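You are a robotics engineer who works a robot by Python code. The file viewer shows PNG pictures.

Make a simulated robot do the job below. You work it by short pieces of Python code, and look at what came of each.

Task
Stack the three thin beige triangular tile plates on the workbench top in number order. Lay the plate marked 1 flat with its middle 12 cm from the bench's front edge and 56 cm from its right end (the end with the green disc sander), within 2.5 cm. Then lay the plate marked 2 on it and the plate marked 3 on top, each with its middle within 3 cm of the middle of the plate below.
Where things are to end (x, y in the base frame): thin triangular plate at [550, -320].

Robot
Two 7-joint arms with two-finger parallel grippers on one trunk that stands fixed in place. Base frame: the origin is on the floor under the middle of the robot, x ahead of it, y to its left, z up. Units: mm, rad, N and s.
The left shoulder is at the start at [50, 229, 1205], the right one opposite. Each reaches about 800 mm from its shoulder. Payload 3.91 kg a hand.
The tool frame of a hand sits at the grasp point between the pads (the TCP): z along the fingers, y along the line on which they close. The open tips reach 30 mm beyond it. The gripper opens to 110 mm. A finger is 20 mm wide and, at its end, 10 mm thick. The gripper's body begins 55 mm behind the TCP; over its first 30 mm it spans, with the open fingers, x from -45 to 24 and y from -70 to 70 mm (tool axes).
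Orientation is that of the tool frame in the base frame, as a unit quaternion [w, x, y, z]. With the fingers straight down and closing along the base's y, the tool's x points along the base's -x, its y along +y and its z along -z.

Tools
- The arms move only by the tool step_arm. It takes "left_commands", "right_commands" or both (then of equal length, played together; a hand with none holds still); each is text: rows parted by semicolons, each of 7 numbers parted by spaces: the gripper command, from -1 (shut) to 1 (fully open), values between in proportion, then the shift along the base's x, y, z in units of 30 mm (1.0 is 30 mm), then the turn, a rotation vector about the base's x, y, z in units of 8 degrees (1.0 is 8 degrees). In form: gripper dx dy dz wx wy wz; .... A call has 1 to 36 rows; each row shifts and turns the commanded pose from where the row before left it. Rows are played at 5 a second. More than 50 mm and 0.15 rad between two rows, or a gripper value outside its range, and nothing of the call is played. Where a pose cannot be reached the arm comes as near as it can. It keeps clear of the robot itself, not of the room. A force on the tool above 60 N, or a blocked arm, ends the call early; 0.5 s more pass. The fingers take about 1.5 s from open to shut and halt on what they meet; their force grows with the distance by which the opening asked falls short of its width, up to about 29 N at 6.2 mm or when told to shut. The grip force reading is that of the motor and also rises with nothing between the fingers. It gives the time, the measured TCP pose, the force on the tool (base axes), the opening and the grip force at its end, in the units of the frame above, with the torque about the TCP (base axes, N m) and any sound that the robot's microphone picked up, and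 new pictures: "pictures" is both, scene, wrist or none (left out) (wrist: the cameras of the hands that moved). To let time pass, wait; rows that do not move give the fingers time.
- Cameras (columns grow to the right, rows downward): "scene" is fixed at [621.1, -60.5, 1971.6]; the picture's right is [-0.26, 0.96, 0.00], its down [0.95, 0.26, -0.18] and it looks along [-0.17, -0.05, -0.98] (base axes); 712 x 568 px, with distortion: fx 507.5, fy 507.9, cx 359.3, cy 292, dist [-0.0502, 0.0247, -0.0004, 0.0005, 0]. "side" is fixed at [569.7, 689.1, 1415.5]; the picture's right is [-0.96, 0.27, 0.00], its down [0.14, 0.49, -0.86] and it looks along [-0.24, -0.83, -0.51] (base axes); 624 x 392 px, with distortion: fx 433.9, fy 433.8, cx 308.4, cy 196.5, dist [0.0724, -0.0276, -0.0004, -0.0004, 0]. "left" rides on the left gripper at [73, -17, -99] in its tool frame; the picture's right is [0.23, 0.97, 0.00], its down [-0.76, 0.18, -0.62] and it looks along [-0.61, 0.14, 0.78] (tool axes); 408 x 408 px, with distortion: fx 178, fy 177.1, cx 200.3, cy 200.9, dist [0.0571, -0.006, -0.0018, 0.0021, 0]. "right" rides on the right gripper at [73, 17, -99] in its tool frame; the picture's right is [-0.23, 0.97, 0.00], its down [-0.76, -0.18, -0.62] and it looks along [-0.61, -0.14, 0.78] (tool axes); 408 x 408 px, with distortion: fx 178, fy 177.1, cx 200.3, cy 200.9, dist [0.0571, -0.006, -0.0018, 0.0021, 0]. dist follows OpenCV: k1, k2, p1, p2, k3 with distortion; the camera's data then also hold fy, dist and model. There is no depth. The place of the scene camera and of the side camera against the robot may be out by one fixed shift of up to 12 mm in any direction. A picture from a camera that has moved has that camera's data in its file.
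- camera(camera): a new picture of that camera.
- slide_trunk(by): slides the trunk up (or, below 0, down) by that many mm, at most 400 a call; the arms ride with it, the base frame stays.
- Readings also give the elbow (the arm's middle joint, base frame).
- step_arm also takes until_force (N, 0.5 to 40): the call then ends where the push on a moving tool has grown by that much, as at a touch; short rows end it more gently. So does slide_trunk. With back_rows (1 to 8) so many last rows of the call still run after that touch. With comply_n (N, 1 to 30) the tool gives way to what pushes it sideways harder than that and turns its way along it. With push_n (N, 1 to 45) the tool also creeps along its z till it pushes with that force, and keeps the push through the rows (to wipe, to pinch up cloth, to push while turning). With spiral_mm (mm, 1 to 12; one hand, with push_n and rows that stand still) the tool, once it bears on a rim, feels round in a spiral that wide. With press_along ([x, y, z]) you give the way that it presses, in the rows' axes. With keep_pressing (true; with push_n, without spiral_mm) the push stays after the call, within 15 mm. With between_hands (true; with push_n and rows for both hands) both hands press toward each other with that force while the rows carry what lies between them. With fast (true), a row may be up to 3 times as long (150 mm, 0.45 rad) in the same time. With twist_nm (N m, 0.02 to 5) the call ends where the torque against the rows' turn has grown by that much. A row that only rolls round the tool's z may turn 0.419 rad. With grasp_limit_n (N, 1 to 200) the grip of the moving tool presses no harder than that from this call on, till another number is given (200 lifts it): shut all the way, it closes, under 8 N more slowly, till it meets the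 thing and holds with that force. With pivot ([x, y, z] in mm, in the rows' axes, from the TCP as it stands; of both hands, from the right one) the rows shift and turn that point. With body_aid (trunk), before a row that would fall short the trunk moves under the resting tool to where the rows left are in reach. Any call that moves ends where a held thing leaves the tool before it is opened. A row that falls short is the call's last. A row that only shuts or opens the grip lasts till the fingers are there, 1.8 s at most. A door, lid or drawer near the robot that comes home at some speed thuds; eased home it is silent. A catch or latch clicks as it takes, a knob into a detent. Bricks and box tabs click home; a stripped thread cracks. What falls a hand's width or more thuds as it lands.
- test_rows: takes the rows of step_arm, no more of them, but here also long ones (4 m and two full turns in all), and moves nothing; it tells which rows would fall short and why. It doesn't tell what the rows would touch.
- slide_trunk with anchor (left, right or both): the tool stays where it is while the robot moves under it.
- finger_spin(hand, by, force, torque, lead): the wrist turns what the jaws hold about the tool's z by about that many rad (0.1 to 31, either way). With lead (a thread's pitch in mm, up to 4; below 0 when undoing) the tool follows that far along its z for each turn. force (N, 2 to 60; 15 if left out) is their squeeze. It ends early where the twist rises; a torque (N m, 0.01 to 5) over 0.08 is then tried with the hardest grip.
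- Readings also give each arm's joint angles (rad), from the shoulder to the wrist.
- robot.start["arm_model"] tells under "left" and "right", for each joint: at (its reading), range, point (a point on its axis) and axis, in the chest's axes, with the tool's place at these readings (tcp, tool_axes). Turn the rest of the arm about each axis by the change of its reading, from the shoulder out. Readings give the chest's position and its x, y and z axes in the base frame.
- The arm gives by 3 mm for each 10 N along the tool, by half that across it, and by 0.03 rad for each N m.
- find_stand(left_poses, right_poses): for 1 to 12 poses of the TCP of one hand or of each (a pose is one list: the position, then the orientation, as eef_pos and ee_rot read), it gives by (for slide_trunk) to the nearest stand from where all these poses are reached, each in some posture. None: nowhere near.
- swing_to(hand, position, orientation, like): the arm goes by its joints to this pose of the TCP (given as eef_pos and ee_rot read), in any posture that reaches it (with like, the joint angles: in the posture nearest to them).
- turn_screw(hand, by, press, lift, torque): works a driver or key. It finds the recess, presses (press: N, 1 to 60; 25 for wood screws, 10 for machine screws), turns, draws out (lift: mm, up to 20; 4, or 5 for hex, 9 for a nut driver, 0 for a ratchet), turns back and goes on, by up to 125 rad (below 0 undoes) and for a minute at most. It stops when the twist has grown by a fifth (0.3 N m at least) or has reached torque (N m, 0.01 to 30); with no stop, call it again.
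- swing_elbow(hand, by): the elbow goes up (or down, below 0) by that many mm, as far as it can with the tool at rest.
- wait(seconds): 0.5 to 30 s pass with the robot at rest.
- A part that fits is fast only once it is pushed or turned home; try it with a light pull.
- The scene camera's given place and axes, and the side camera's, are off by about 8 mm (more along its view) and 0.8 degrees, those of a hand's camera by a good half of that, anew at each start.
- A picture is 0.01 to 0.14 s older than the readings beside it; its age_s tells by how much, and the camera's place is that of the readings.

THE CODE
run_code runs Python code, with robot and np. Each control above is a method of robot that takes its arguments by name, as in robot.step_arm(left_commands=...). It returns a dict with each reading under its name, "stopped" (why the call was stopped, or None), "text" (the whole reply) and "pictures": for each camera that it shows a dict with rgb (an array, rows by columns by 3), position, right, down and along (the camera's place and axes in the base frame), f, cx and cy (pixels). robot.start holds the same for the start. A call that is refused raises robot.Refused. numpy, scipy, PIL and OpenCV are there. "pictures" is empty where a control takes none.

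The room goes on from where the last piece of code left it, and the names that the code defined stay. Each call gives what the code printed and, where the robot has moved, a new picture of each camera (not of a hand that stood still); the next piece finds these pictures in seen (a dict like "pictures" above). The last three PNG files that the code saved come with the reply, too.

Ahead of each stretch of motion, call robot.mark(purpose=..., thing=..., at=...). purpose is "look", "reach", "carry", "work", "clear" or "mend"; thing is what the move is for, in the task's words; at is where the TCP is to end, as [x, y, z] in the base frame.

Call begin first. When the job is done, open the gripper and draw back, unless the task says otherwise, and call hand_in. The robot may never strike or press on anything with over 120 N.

Request:
begin()

```text
The code runs in /workdir/runs/start0.
time_s: 0.0
left_eef_pos: [417.4, 8.7, 1106.6]
left_ee_rot: [0.0, 0.0, 1.0, 0.0]
left_force: [0.9, -0.2, 0.0]
left_wrist_torque: [0.01, -0.01, 0.0]
left_gripper_width: 110.1
left_grip_force: 0.0
left_joint angles: [1.806, 0.293, -1.56, 1.679, -1.339, 1.625, -1.749]
left_elbow: [343.8, 300.1, 1277.2]
right_eef_pos: [358.0, -405.8, 1086.0]
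right_ee_rot: [0.0, -0.001, 1.0, 0.0]
right_force: [0.8, 0.6, 0.2]
right_wrist_torque: [0.0, 0.01, 0.01]
right_gripper_width: 110.1
right_grip_force: 0.0
right_joint angles: [-0.134, 1.873, 0.182, 2.004, -1.283, 1.482, -2.672]
right_elbow: [82.9, -522.4, 1296.4]
trunk travel left (down, up): [-425.0, 78.0]
chest position: [0.7, 0.3, 1206.1]
chest axes: [[1.0, 0.0, 0.0], [0.0, 1.0, 0.0], [0.0, 0.0, 1.0]]
at 0 s; pictures: scene, right, left, side
```

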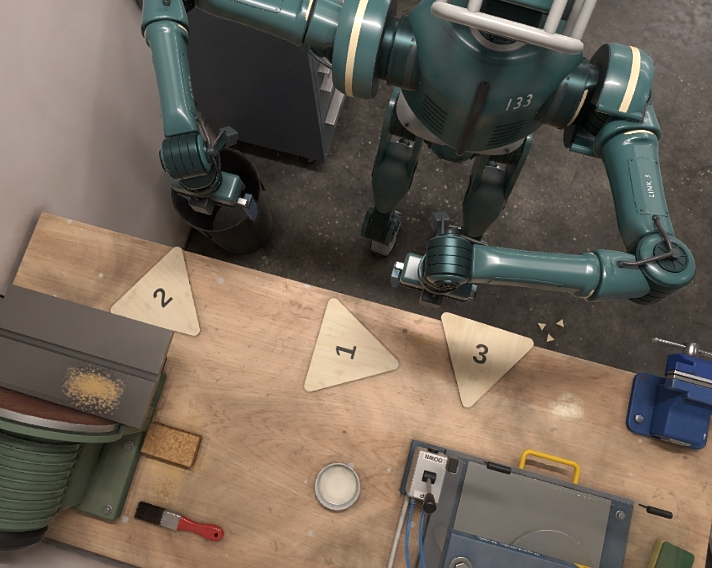

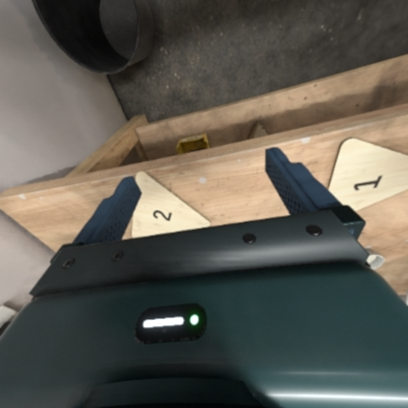

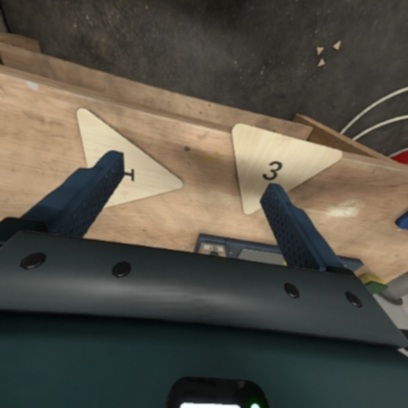

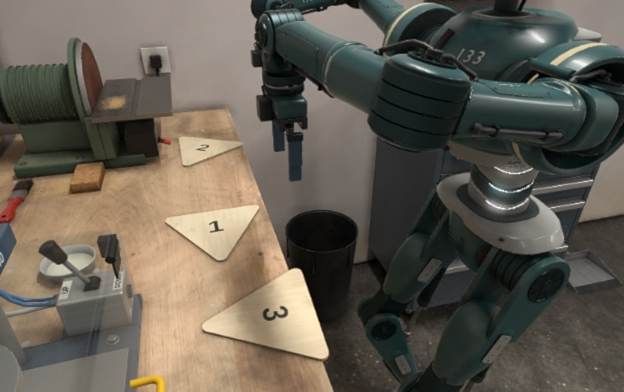

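```python
import cv2, json
from PIL import Image
print(robot.start.keys())
P=robot.start['pictures']
for k,v in P.items():
    print(k,{a:b for a,b in v.items() if a!='rgb'})
print(robot.start['arm_model'])
def up(rgb,name,s=2,box=None):
    im=Image.fromarray(np.asarray(rgb).astype(np.uint8))
    if box: im=im.crop(box)
    im=im.resize((int(im.width*s),int(im.height*s)),Image.LANCZOS); im.save(name)
up(P['scene']['rgb'],'scene.png',2)
up(P['side']['rgb'],'side.png',2.5)
up(P['left']['rgb'],'left.png',3)
```

```text
dict_keys(['stopped', 'text', 'time_s', 'left_eef_pos', 'left_ee_rot', 'left_force', 'left_wrist_torque', 'left_gripper_width', 'left_grip_force', 'left_joint angles', 'left_elbow', 'right_eef_pos', 'right_ee_rot', 'right_force', 'right_wrist_torque', 'right_gripper_width', 'right_grip_force', 'right_joint angles', 'right_elbow', 'trunk travel left (down, up)', 'chest position', 'chest axes', 'pictures', 'arm_model'])
scene {'position': array([ 621.1,  -60.5, 1971.6]), 'right': array([-0.2644,  0.9644,  0.    ]), 'down': array([ 0.9487,  0.2601, -0.1797]), 'along': array([-0.1733, -0.0475, -0.9837]), 'f': 507.5, 'cx': 359.3, 'cy': 292.0, 'fy': 507.9, 'dist': array([-0.0502,  0.0247, -0.0004,  0.0005,  0.    ]), 'model': 'radial', 'age_s': 0.077}
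right {'position': array([ 285.7, -389.5, 1184. ]), 'right': array([ 2.268e-01,  9.739e-01, -9.000e-04]), 'down': array([ 0.761 , -0.1766,  0.6243]), 'along': array([ 0.6078, -0.1423, -0.7812]), 'f': 178.0, 'cx': 200.3, 'cy': 200.9, 'fy': 177.1, 'dist': array([ 0.0571, -0.006 , -0.0018,  0.0021,  0.    ]), 'model': 'radial', 'age_s': 0.018}
left {'position': array([ 342.1,   -9.6, 1205.4]), 'right': array([-2.285e-01,  9.736e-01, -2.000e-04]), 'down': array([0.7613, 0.1789, 0.6232]), 'along': array([ 0.6067,  0.1422, -0.7821]), 'f': 178.0, 'cx': 200.3, 'cy': 200.9, 'fy': 177.1, 'dist': array([ 0.0571, -0.006 , -0.0018,  0.0021,  0.    ]), 'model': 'radial', 'age_s': 0.022}
side {'position': array([ 569.7,  689.1, 1415.5]), 'right': array([-0.9616,  0.2745,  0.    ]), 'down': array([ 0.1393,  0.4881, -0.8616]), 'along': array([-0.2365, -0.8285, -0.5076]), 'f': 433.9, 'cx': 308.4, 'cy': 196.5, 'fy': 433.8, 'dist': array([ 0.0724, -0.0276, -0.0004, -0.0004,  0.    ]), 'model': 'radial', 'age_s': 0.047}
{'left': {'at': [1.80589, 0.29409, -1.55998, 1.67848, -1.33832, 1.62403, -1.74882], 'range': [[-1.15192, 2.96706], [-0.40143, 2.56563], [-2.56563, 2.56563], [0.03491, 2.51327], [-2.86234, 2.86234], [-2.00713, 2.00713], [-3.00197, 3.00197]], 'point': [[50.0, 164.6, 0.0], [50.0, 229.0, 0.0], [136.6, 256.0, 20.7], [344.1, 299.7, 70.7], [380.3, 209.1, 80.4], [416.5, 8.6, 91.3], [416.5, 8.6, 36.3]], 'axis': [[0.0, -1.0, 0.0], [-0.2329, 0.0, 0.9725], [-0.9308, -0.2898, -0.2229], [0.2359, -0.0103, -0.9717], [-0.1776, 0.9826, -0.0535], [0.984, 0.1779, 0.0], [0.0, 0.0002, 1.0]], 'slides': [False, False, False, False, False, False, False], 'tcp': [416.5, 8.6, -98.7], 'tool_axes': [[-1.0, -0.0008, 0.0], [-0.0008, 1.0, -0.0002], [0.0, -0.0002, -1.0]]}, 'right': {'at': [-0.13491, 1.87239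, 0.18204, 2.00416, -1.28212, 1.48248, -2.67297], 'range': [[-1.15192, 2.96706], [-0.40143, 2.56563], [-2.56563, 2.56563], [0.03491, 2.51327], [-2.86234, 2.86234], [-2.00713, 2.00713], [-3.00197, 3.00197]], 'point': [[50.0, -164.6, 0.0], [50.0, -229.0, 0.0], [53.7, -317.8, 27.4], [82.3, -523.9, 92.0], [176.8, -497.6, 89.2], [358.1, -405.9, 71.3], [358.1, -405.9, 16.3]], 'axis': [[0.0, -1.0, 0.0], [-0.9909, 0.0, 0.1344], [0.0399, -0.9549, 0.2943], [-0.0532, 0.2921, 0.9549], [0.8887, 0.4498, -0.0881], [-0.4516, 0.8922, 0.0], [0.0001, 0.0001, -1.0]], 'slides': [False, False, False, False, False, False, False], 'tcp': [358.1, -405.8, -118.7], 'tool_axes': [[-1.0, 0.0001, -0.0001], [0.0001, 1.0, 0.0001], [0.0001, 0.0001, -1.0]]}}
at 0 s; pictures: scene.png, side.png, left.png
```

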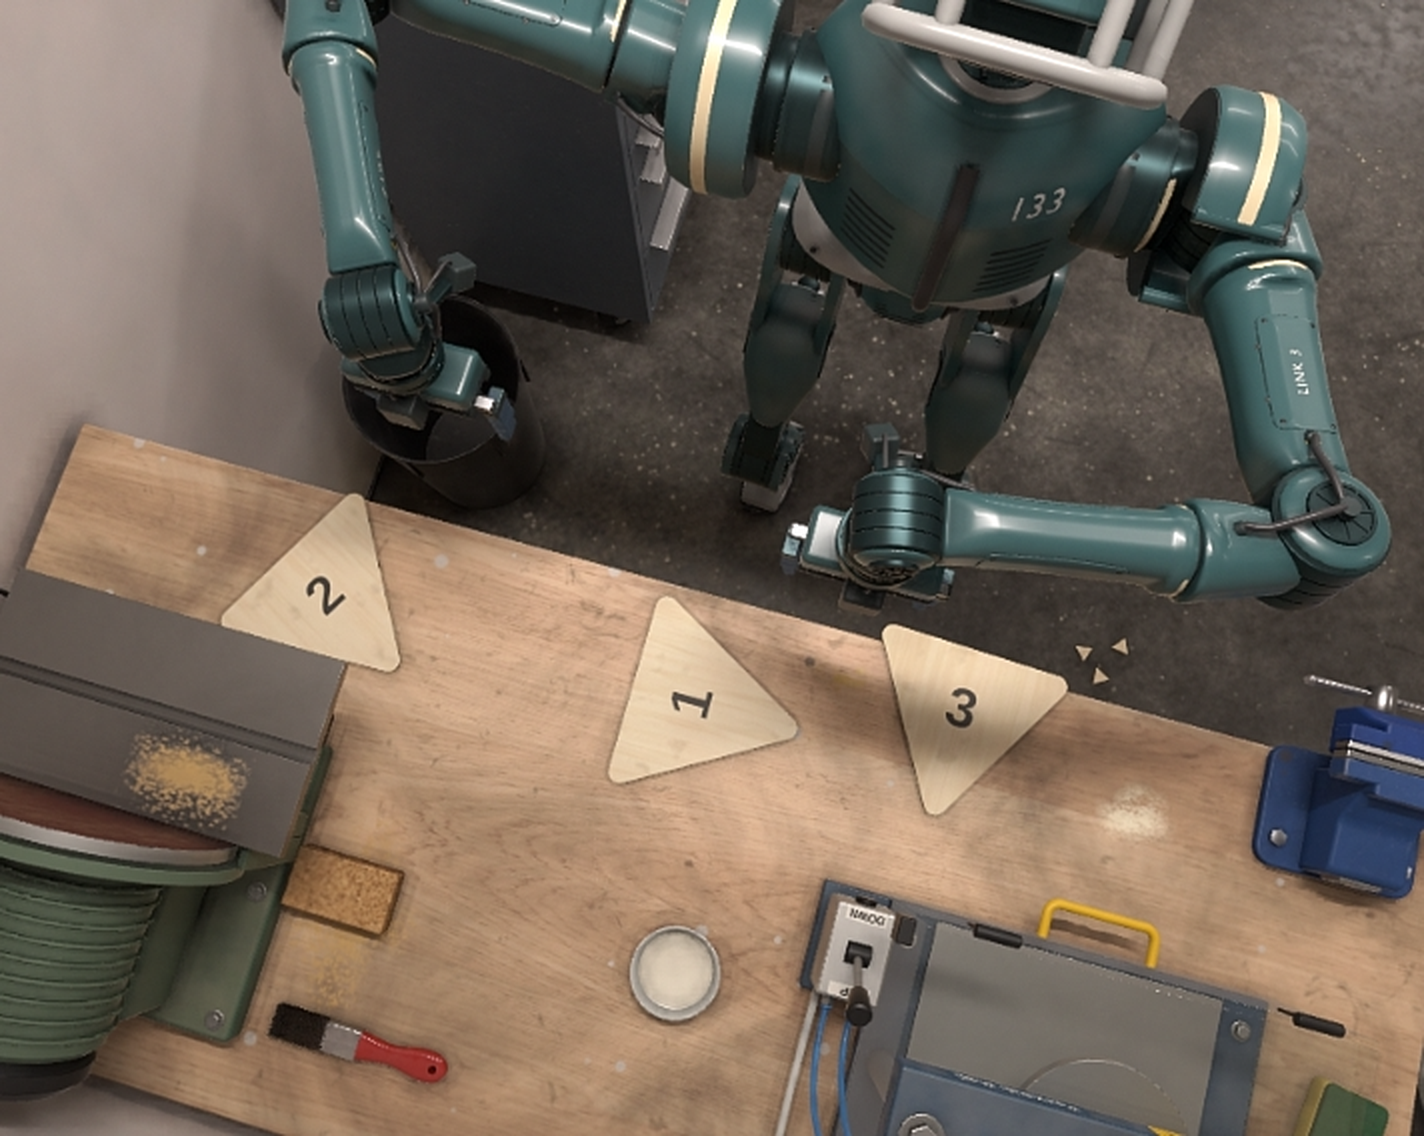

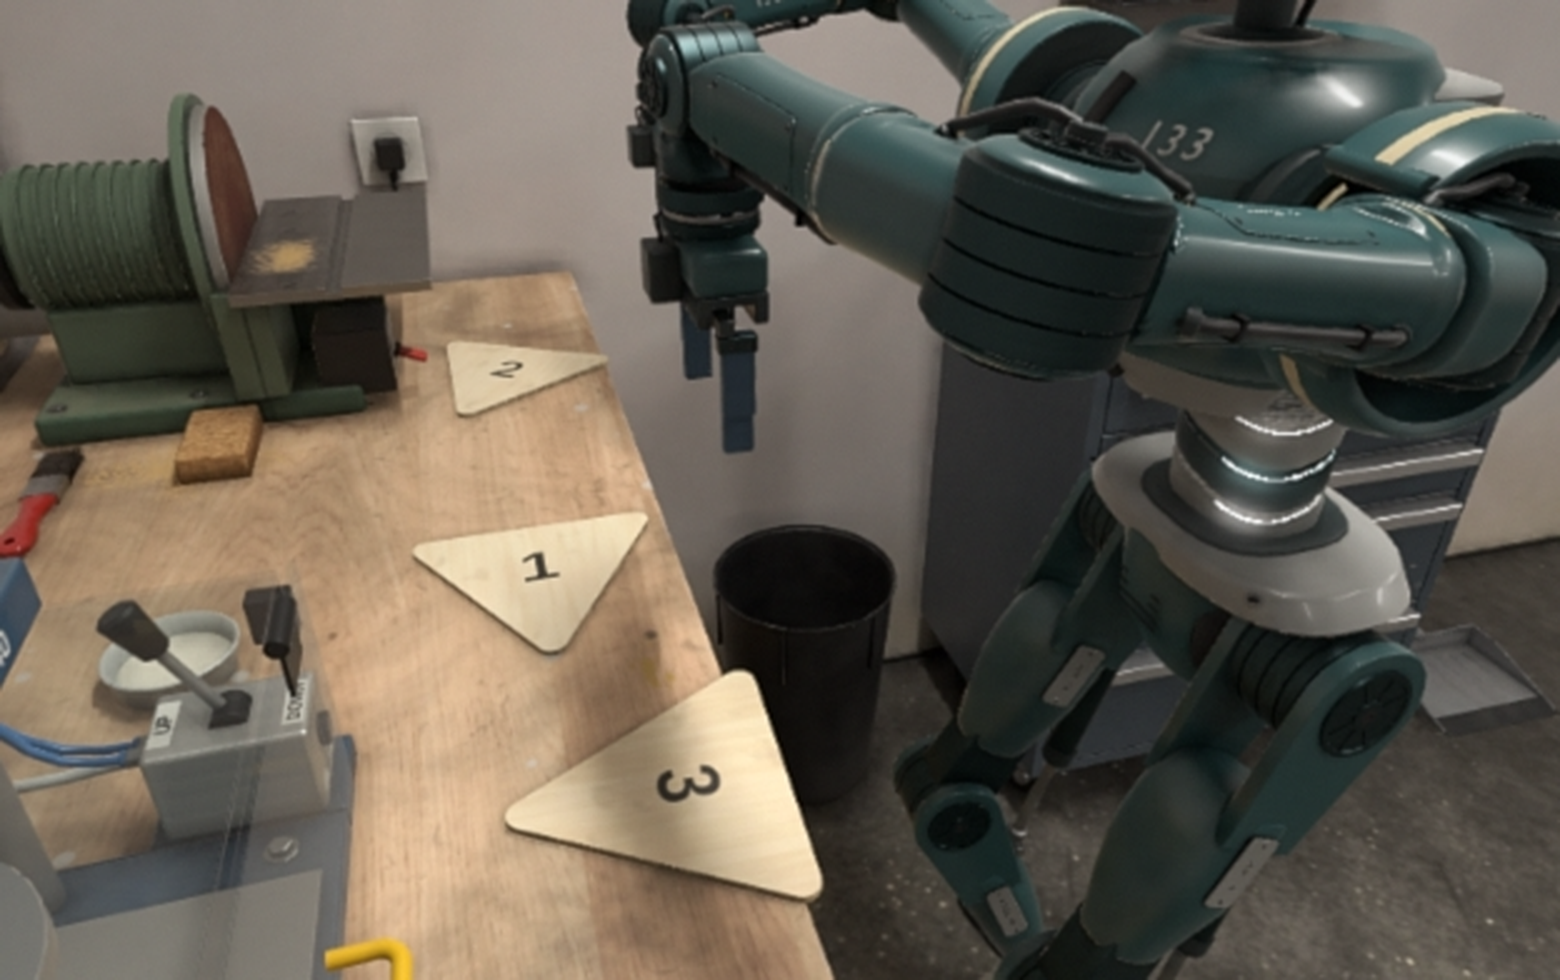

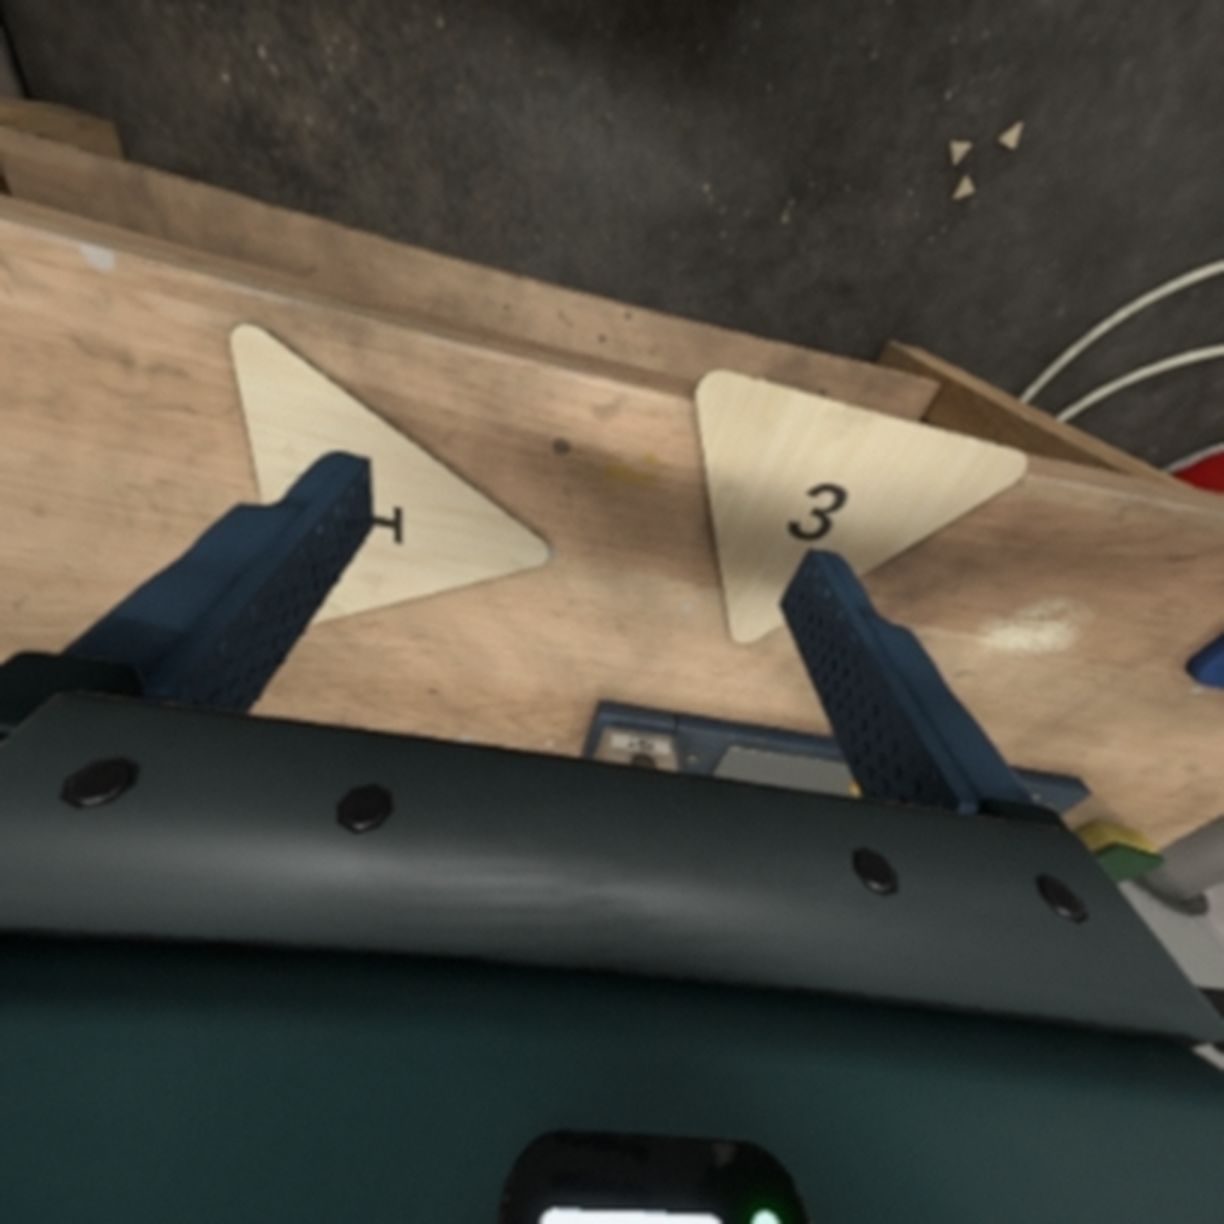

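```python
def K(c): return np.array([[c['f'],0,c['cx']],[0,c.get('fy',c['f']),c['cy']],[0,0,1.]])
def Rm(c):
    R=np.array([c['right'],c['down'],c['along']],float)
    U,_,Vt=np.linalg.svd(R); return U@Vt
def ray(c,uv):
    p=cv2.undistortPointsIter(np.array(uv,float).reshape(-1,1,2),K(c),np.array(c['dist'],float),None,None,(3,100,1e-9)).reshape(-1,2)
    d=np.c_[p,np.ones(len(p))]@Rm(c)
    return d/np.linalg.norm(d,axis=1,keepdims=True)
def onz(c,uv,z):
    d=ray(c,uv); o=np.array(c['position'],float)
    return o+d*((z-o[2])/d[:,2])[:,None]
def proj(c,X):
    X=np.array(X,float).reshape(-1,3)
    Xc=(X-np.array(c['position']))@Rm(c).T
    uv,_=cv2.projectPoints(Xc,np.zeros(3),np.zeros(3),K(c),np.array(c['dist'],float))
    return uv.reshape(-1,2)
def tri(obs):
    A=np.zeros((3,3));b=np.zeros(3);L=[]
    for c,uv in obs:
        d=ray(c,uv)[0];o=np.array(c['position'],float);M=np.eye(3)-np.outer(d,d);A+=M;b+=M@o;L.append((M,o))
    X=np.linalg.solve(A,b)
    return X.round(1),[round(float(np.linalg.norm(M@(X-o))),1) for M,o in L]
S,D,L,R_=P['scene'],P['side'],P['left'],P['right']
def u(x,y,s): return [(x+0.5)/s-0.5,(y+0.5)/s-0.5]
pts={
'1front':[(S,u(667,598,2)),(D,u(645,515,2.5)),(L,u(240,326,3)),(R_,(345,140))],
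'1left':[(S,u(798,731,2)),(D,u(550,651,2.5)),(L,u(551,551,3))],
'1back':[(S,u(611,780,2)),(D,u(414,550,2.5))],
'3r':[(S,u(885,628,2)),(D,u(745,672,2.5)),(L,u(705,375,3))],
'3l':[(S,u(1067,684,2)),(D,u(817,897,2.5)),(L,u(1026,463,3))],
'3b':[(S,u(932,814,2)),(D,u(506,820,2.5)),(L,u(740,643,3))],
'2f':[(S,u(357,494,2)),(D,u(607,358,2.5)),(R_,(139,172))],
'2l':[(S,u(398,669,2)),(D,u(462,415,2.5))],
'2r':[(S,u(222,620,2)),(D,u(448,343,2.5))],
'corner':[(S,u(84,424,2)),(D,u(572,273,2.5))],
'knot':[(S,u(809,662,2)),(D,u(650,634,2.5)),(L,u(561,446,3))],
}
for k,o in pts.items():
    print(k,tri(o), tri(o[:2]))
up(P['right']['rgb'],'right.png',3)
up(P['side']['rgb'],'side_z.png',6,(150,190,350,380))
up(P['scene']['rgb'],'scene_z.png',4,(280,280,560,420))
```

```text
1front (array([ 452. , -175.3,  879.6]), [12.6, 5.8, 7.6, 5.2]) (array([ 453.7, -163.1,  887.8]), [5.6, 5.6])
1left (array([555.6,   5.9, 882.1]), [5.7, 3.3, 3.6]) (array([556.3,   9.5, 885.8]), [3.7, 3.7])
1back (array([ 656.8, -168. ,  883.9]), [4.9, 4.9]) (array([ 656.8, -168. ,  883.9]), [4.9, 4.9])
3r (array([419.5,  70.8, 880. ]), [8.2, 5.8, 3.3]) (array([421.5,  73.5, 884.1]), [6.6, 6.6])
3l (array([428. , 278.8, 881. ]), [6.9, 3.5, 3.7]) (array([429.9, 278.3, 881.7]), [5.2, 5.2])
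3b (array([602.5, 167.5, 884.3]), [4.1, 6.3, 2.5]) (array([601.5, 167.6, 882. ]), [5.1, 5.1])
2f (array([ 429.5, -537.8,  882. ]), [9.8, 4.4, 6.5]) (array([ 433.4, -526.9,  890.1]), [5.0, 5.0])
2l (array([ 605.7, -421.6,  887.8]), [4.7, 4.7]) (array([ 605.7, -421.6,  887.8]), [4.7, 4.7])
2r (array([ 610.4, -624.1,  890.6]), [1.3, 1.3]) (array([ 610.4, -624.1,  890.6]), [1.3, 1.3])
corner (array([ 435.5, -863.1,  883.1]), [6.3, 6.3]) (array([ 435.5, -863.1,  883.1]), [6.3, 6.3])
knot (array([ 4.789e+02, -7.000e-01,  8.769e+02]), [6.9, 5.1, 3.8]) (array([479.7,   3. , 880.1]), [5.4, 5.4])
at 0 s; pictures: right.png, side_z.png, scene_z.png
```

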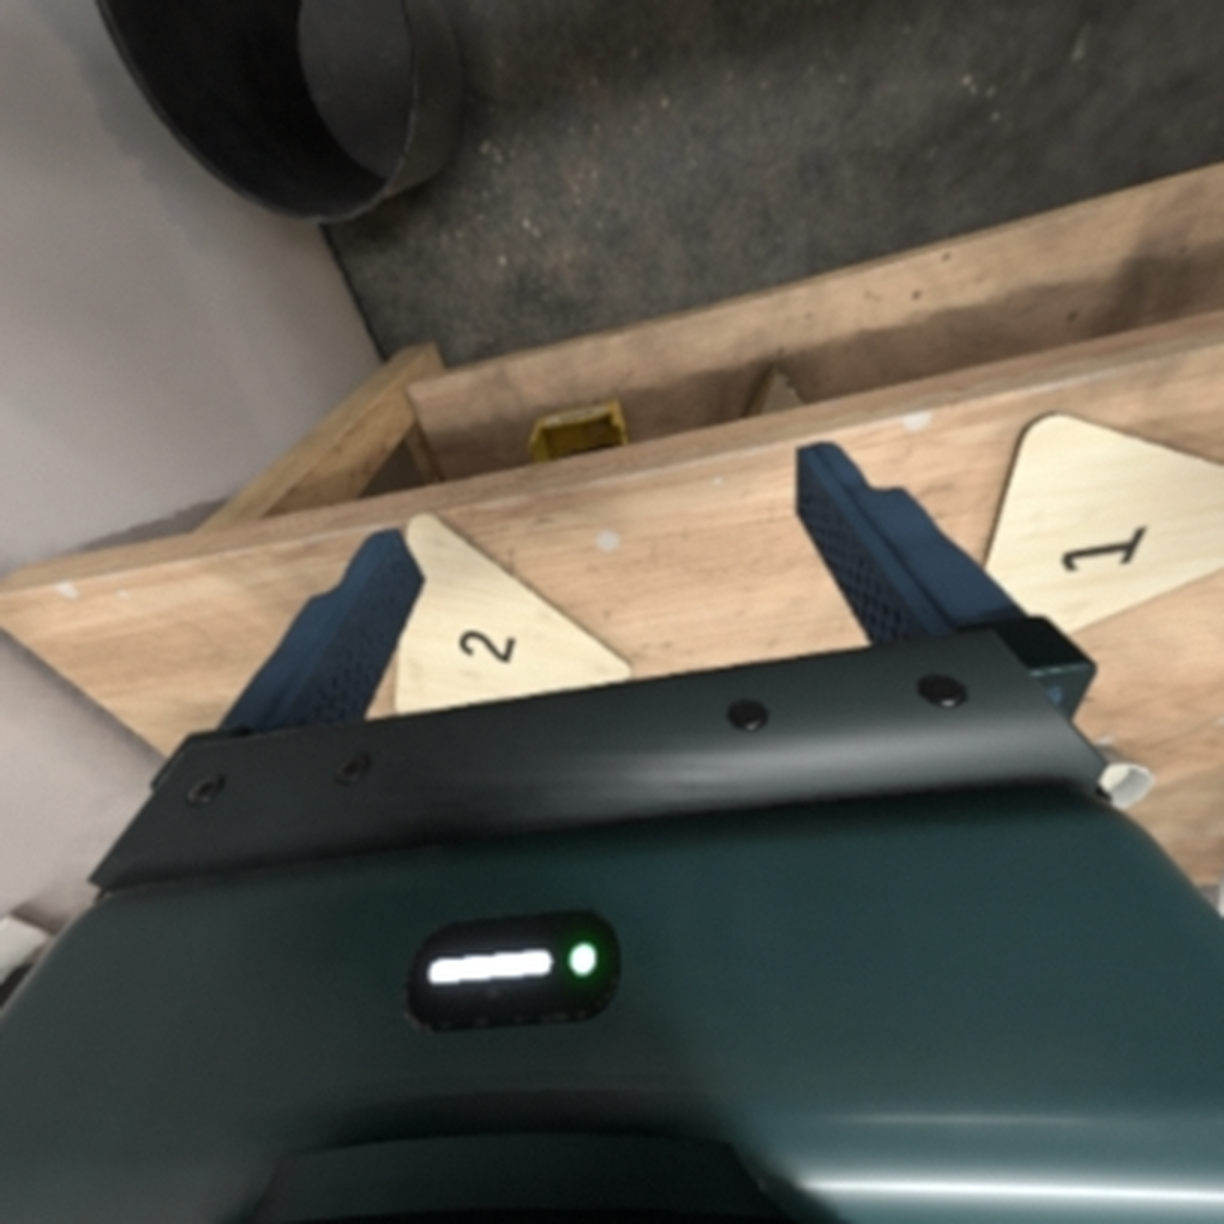

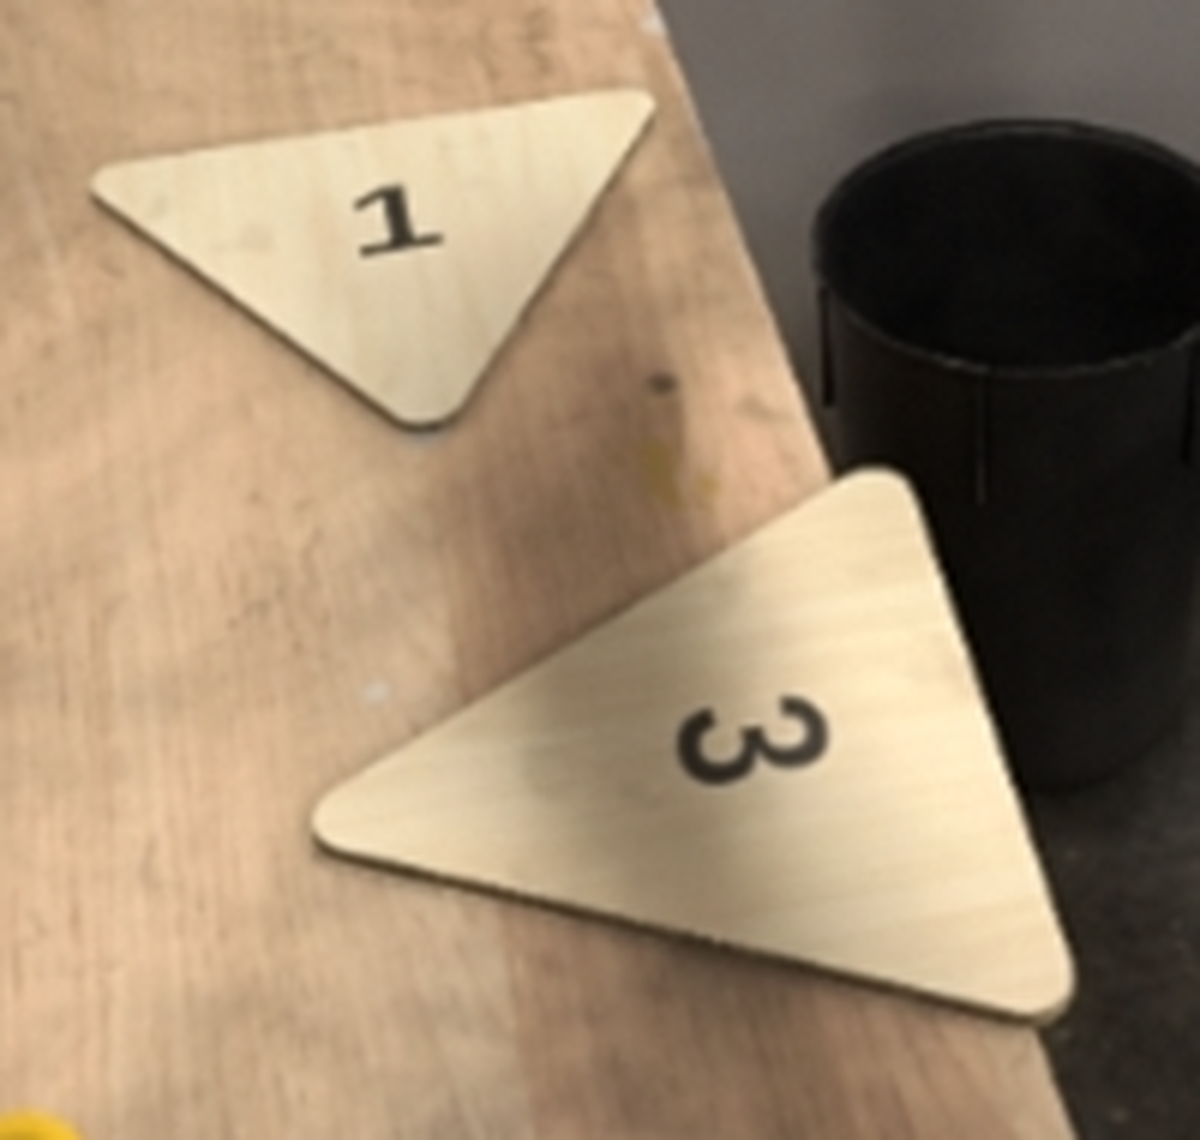

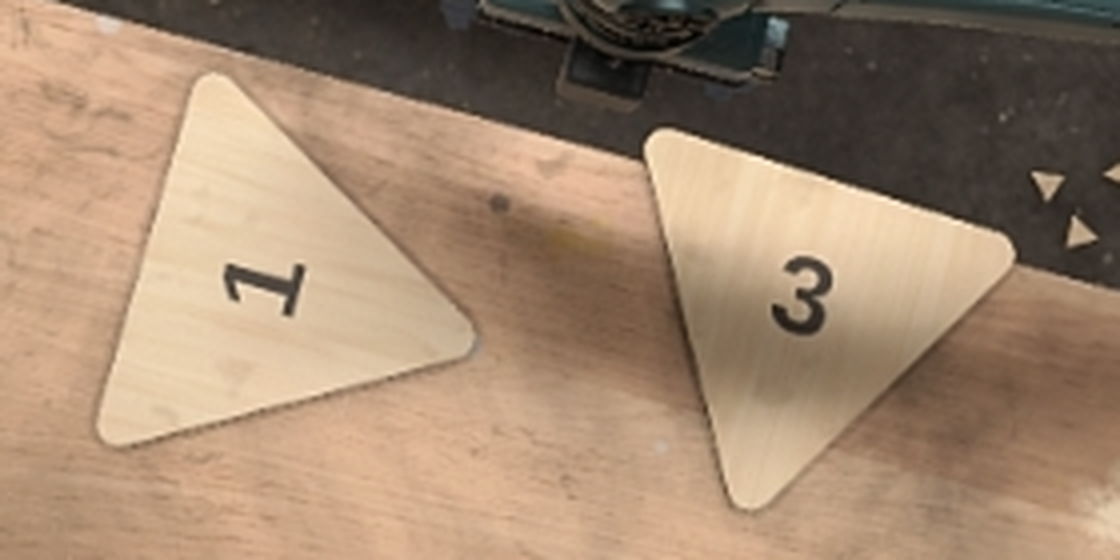

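```python
from scipy.optimize import least_squares
from scipy.spatial.transform import Rotation as Rot
from scipy.ndimage import map_coordinates, gaussian_filter
def rect(c,z,x0=350,x1=800,y0=-900,y1=350,s=1.2):
    xs=np.arange(x0,x1,1/s); ys=np.arange(y0,y1,1/s)
    Y,X=np.meshgrid(ys,xs)
    W=np.c_[X.ravel(),Y.ravel(),np.full(X.size,z)]
    uv=proj(c,W).reshape(X.shape+(2,)).astype(np.float32)
    Xc=(W-np.array(c['position']))@Rm(c).T
    bad=((Xc[:,2]<1)|(np.hypot(Xc[:,0],Xc[:,1])>1.7*Xc[:,2])).reshape(X.shape)
    uv[bad]=-10
    im=cv2.remap(np.asarray(c['rgb']).astype(np.uint8),uv[...,0],uv[...,1],cv2.INTER_CUBIC)
    for x in range(int(np.ceil(x0/50)*50),x1,50):
        cv2.line(im,(0,int((x-x0)*s)),(12,int((x-x0)*s)),(0,255,255),1); cv2.putText(im,str(x),(14,int((x-x0)*s)+4),0,0.4,(0,255,255),1)
    for y in range(int(np.ceil(y0/50)*50),y1,50):
        cv2.line(im,(int((y-y0)*s),0),(int((y-y0)*s),12),(0,255,255),1); cv2.putText(im,str(y),(int((y-y0)*s)-14,24),0,0.4,(0,255,255),1)
    return im
Image.fromarray(np.vstack([rect(S,881),rect(D,881)])).save('r1.png')
Image.fromarray(np.vstack([rect(L,881),rect(R_,881)])).save('r2.png')
up(P['side']['rgb'],'side_z.png',6,(140,60,340,200))
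```

```text
at 0 s; pictures: r1.png, r2.png, side_z.png
```

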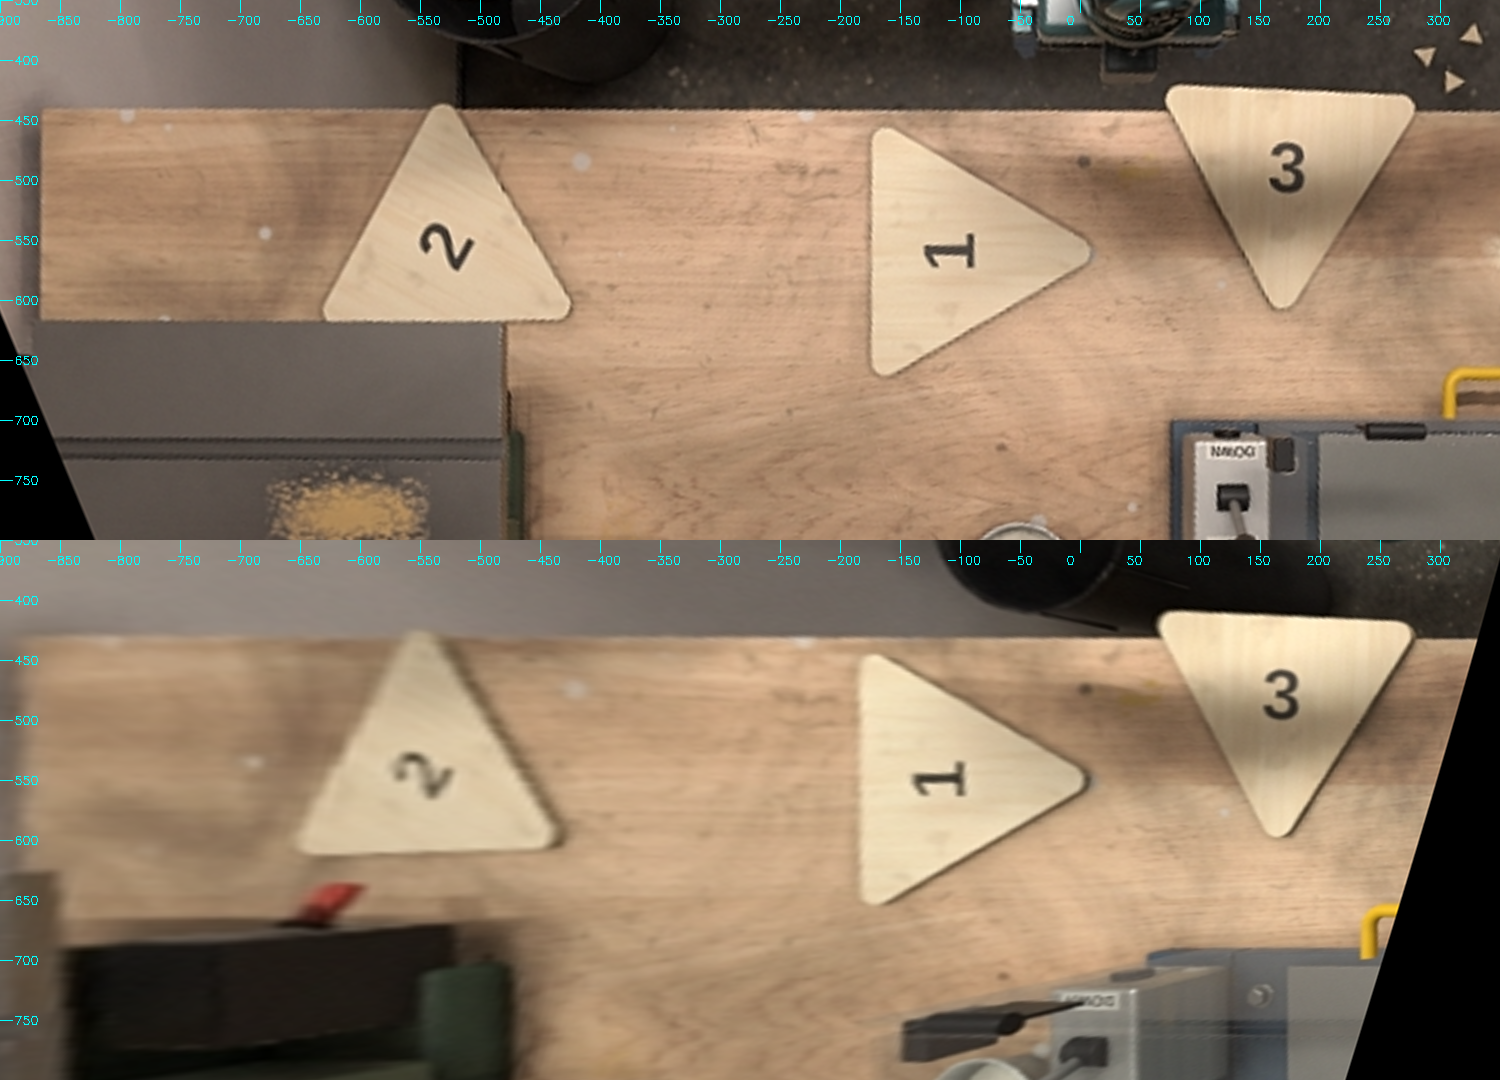

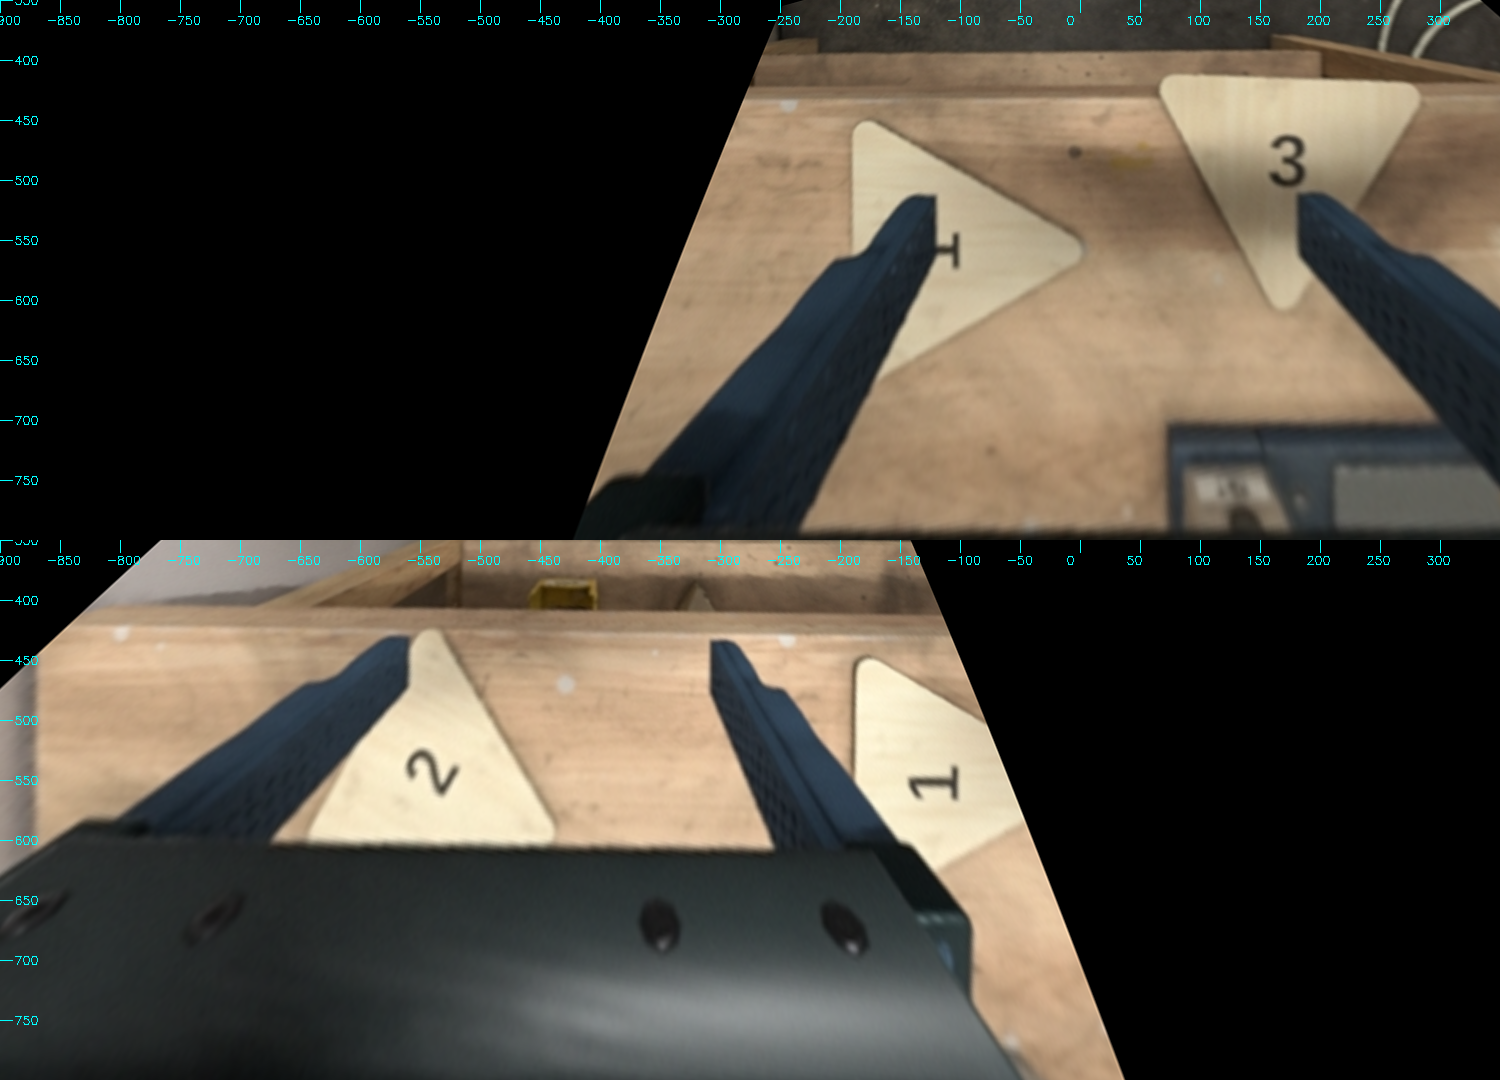

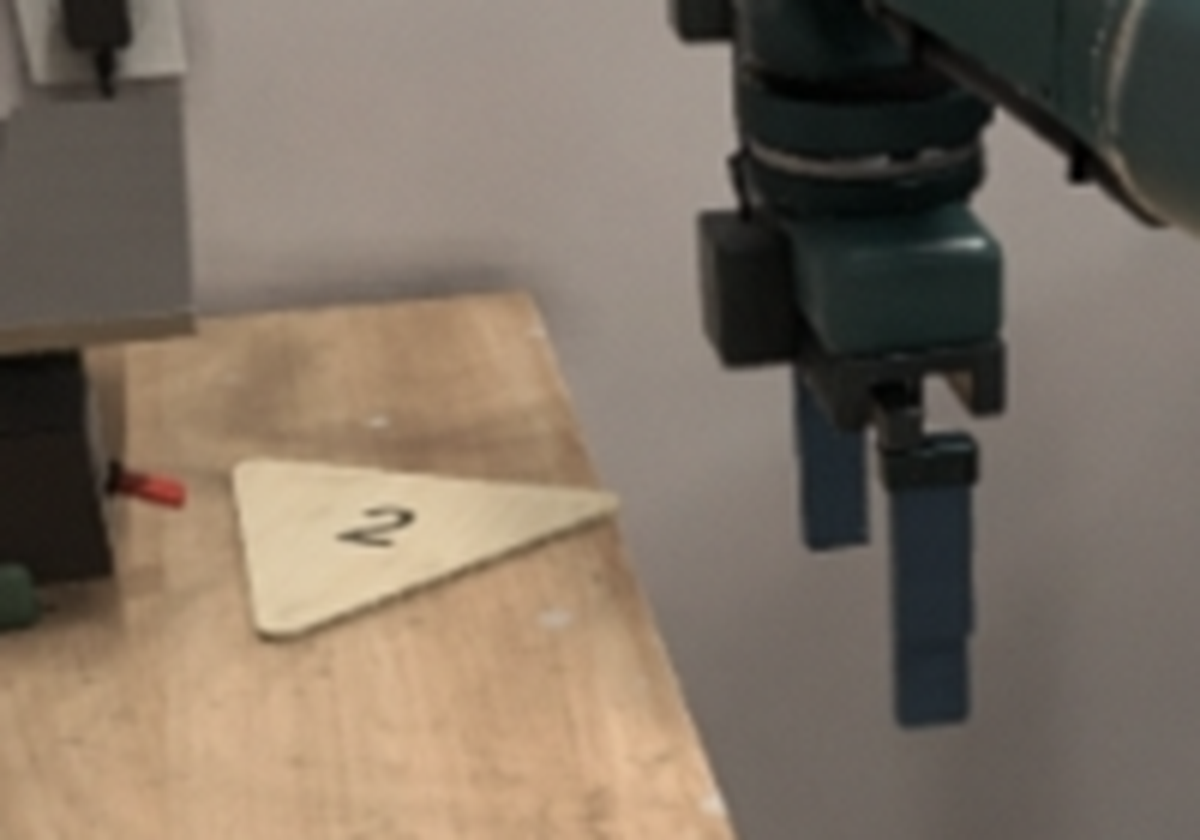

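```python
def outline(cx,cy,th,Rc,r,n=12,m=4):
    # Rc: distance of the corner-arc centres from the middle
    Pp=[];N=[]
    for k in range(3):
        a=th+k*2*np.pi/3; c0=Rc*np.array([np.cos(a),np.sin(a)]); a1=a+2*np.pi/3; c1=Rc*np.array([np.cos(a1),np.sin(a1)])
        for b in np.linspace(-np.pi/3,np.pi/3,m+2)[1:-1]:
            nn=np.array([np.cos(a+b),np.sin(a+b)]); Pp.append(c0+r*nn);N.append(nn)
        nn=np.array([np.cos(a+np.pi/3),np.sin(a+np.pi/3)])
        for t in np.linspace(0,1,n):
            Pp.append(c0+(c1-c0)*t+r*nn);N.append(nn)
    return np.array(Pp)+[cx,cy],np.array(N)
def sdf(p,cx,cy,th,Rc,r):
    V=np.array([[cx+Rc*np.cos(th+k*2*np.pi/3),cy+Rc*np.sin(th+k*2*np.pi/3)] for k in range(3)])
    d=np.full(len(p),1e9); ins=np.ones(len(p),bool)
    for k in range(3):
        a,b=V[k],V[(k+1)%3]; e=b-a; t=np.clip((p-a)@e/(e@e),0,1)
        d=np.minimum(d,np.linalg.norm(p-a-t[:,None]*e,axis=1))
        ins&=(e[0]*(p[:,1]-a[1])-e[1]*(p[:,0]-a[0]))>0
    return np.where(ins,-d,d)-r
def edges(c,pose,z,Rc=109,r=12,span=8,minc=10,n=14):
    Pp,N=outline(*pose,Rc,r,n=n)
    g=np.asarray(c['rgb']).astype(float); g=g[...,1]*1.5-0.5*g[...,0]
    out=[]
    ts=np.arange(-span-3,span+3.01,0.25)
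    for p,nn in zip(Pp,N):
        W=np.c_[p+ts[:,None]*nn,np.full(len(ts),z)]
        uv=proj(c,W)
        if uv.min()<1 or uv[:,0].max()>g.shape[1]-2 or uv[:,1].max()>g.shape[0]-2: continue
        v=map_coordinates(g,[uv[:,1],uv[:,0]],order=3,prefilter=True,mode='nearest') if False else cv2.remap(g.astype(np.float32),uv[None,:,0].astype(np.float32),uv[None,:,1].astype(np.float32),cv2.INTER_CUBIC)[0]
        v=gaussian_filter(v,2); dv=-np.gradient(v)
        ok=np.abs(ts)<=span; i=np.argmax(np.where(ok,dv,-9))
        ins=v[max(i-14,0)]; outs=v[min(i+14,len(v)-1)]
        if ins>135 and ins-min(outs,v[min(i+8,len(v)-1)])>minc and outs>0: out.append((uv[i][0],uv[i][1],ins,outs))
    return np.array(out)
d2r=np.pi/180
init={'S':{1:(559,-108,90*d2r),2:(556,-528,181*d2r),3:(490,172,2*d2r)},
'D':{1:(549,-116,90*d2r),2:(545,-543,181*d2r),3:(479,168,2*d2r)},
'L':{1:(558,-120,90*d2r),3:(484,172,2*d2r)},
'R':{1:(552,-120,90*d2r),2:(544,-540,181*d2r)}}
cams={'S':S,'D':D,'L':L,'R':R_}
E={}
ims=[]
for k,c in cams.items():
    im=cv2.resize(np.asarray(c['rgb']).astype(np.uint8),None,fx=2,fy=2,interpolation=cv2.INTER_CUBIC)
    for j,p in init[k].items():
        e=edges(c,p,881)
        if k in 'LR': e=e[e[:,3]>75] if not (k=='L' and j==3) else e[e[:,3]>62]
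        if k=='S' and j==2: 
            w=onz(c,e[:,:2],881); e=e[~((w[:,0]>608)&(w[:,1]<-480))]
        E[k,j]=e[:,:2]
        for q in e: cv2.circle(im,(int(q[0]*2+1),int(q[1]*2+1)),2,(255,0,0),-1)
        w=onz(c,e[:,:2],881)[:,:2]
        f=least_squares(lambda x:sdf(w,*x[:4],12),list(p)+[109],loss='soft_l1',f_scale=0.5)
        print(k,j,len(e),f.x.round(2),np.degrees(f.x[2]).round(1),np.median(abs(f.fun)).round(2))
    ims.append(im)
Image.fromarray(ims[0][450:850,180:1100]).save('e1.png');Image.fromarray(ims[1][230:760,300:700]).save('e2.png');Image.fromarray(np.hstack([ims[2],ims[3]])[150:550]).save('e3.png')
```

```text
S 1 54 [ 559.28 -109.23    1.57  105.23] 89.9 0.19
S 2 40 [ 553.11 -529.2     3.16  104.84] 181.2 0.21
S 3 45 [ 4.8935e+02  1.7251e+02 -4.0000e-02  1.0583e+02] -2.4 0.27
D 1 54 [ 549.61 -117.4     1.57  107.5 ] 90.0 0.34
D 2 53 [ 542.66 -547.4     3.17  109.2 ] 181.5 0.64
D 3 48 [ 4.7860e+02  1.6829e+02 -4.0000e-02  1.0747e+02] -2.4 0.3
L 1 43 [ 558.87 -121.74    1.57  111.54] 90.2 0.36
L 3 34 [483.26 173.12  -2.13 112.3 ] -122.0 0.42
R 1 23 [ 552.25 -123.47    1.56  105.09] 89.3 0.18
R 2 27 [ 540.84 -541.12    3.15  104.22] 180.7 0.4
at 0 s; pictures: e1.png, e2.png, e3.png
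```

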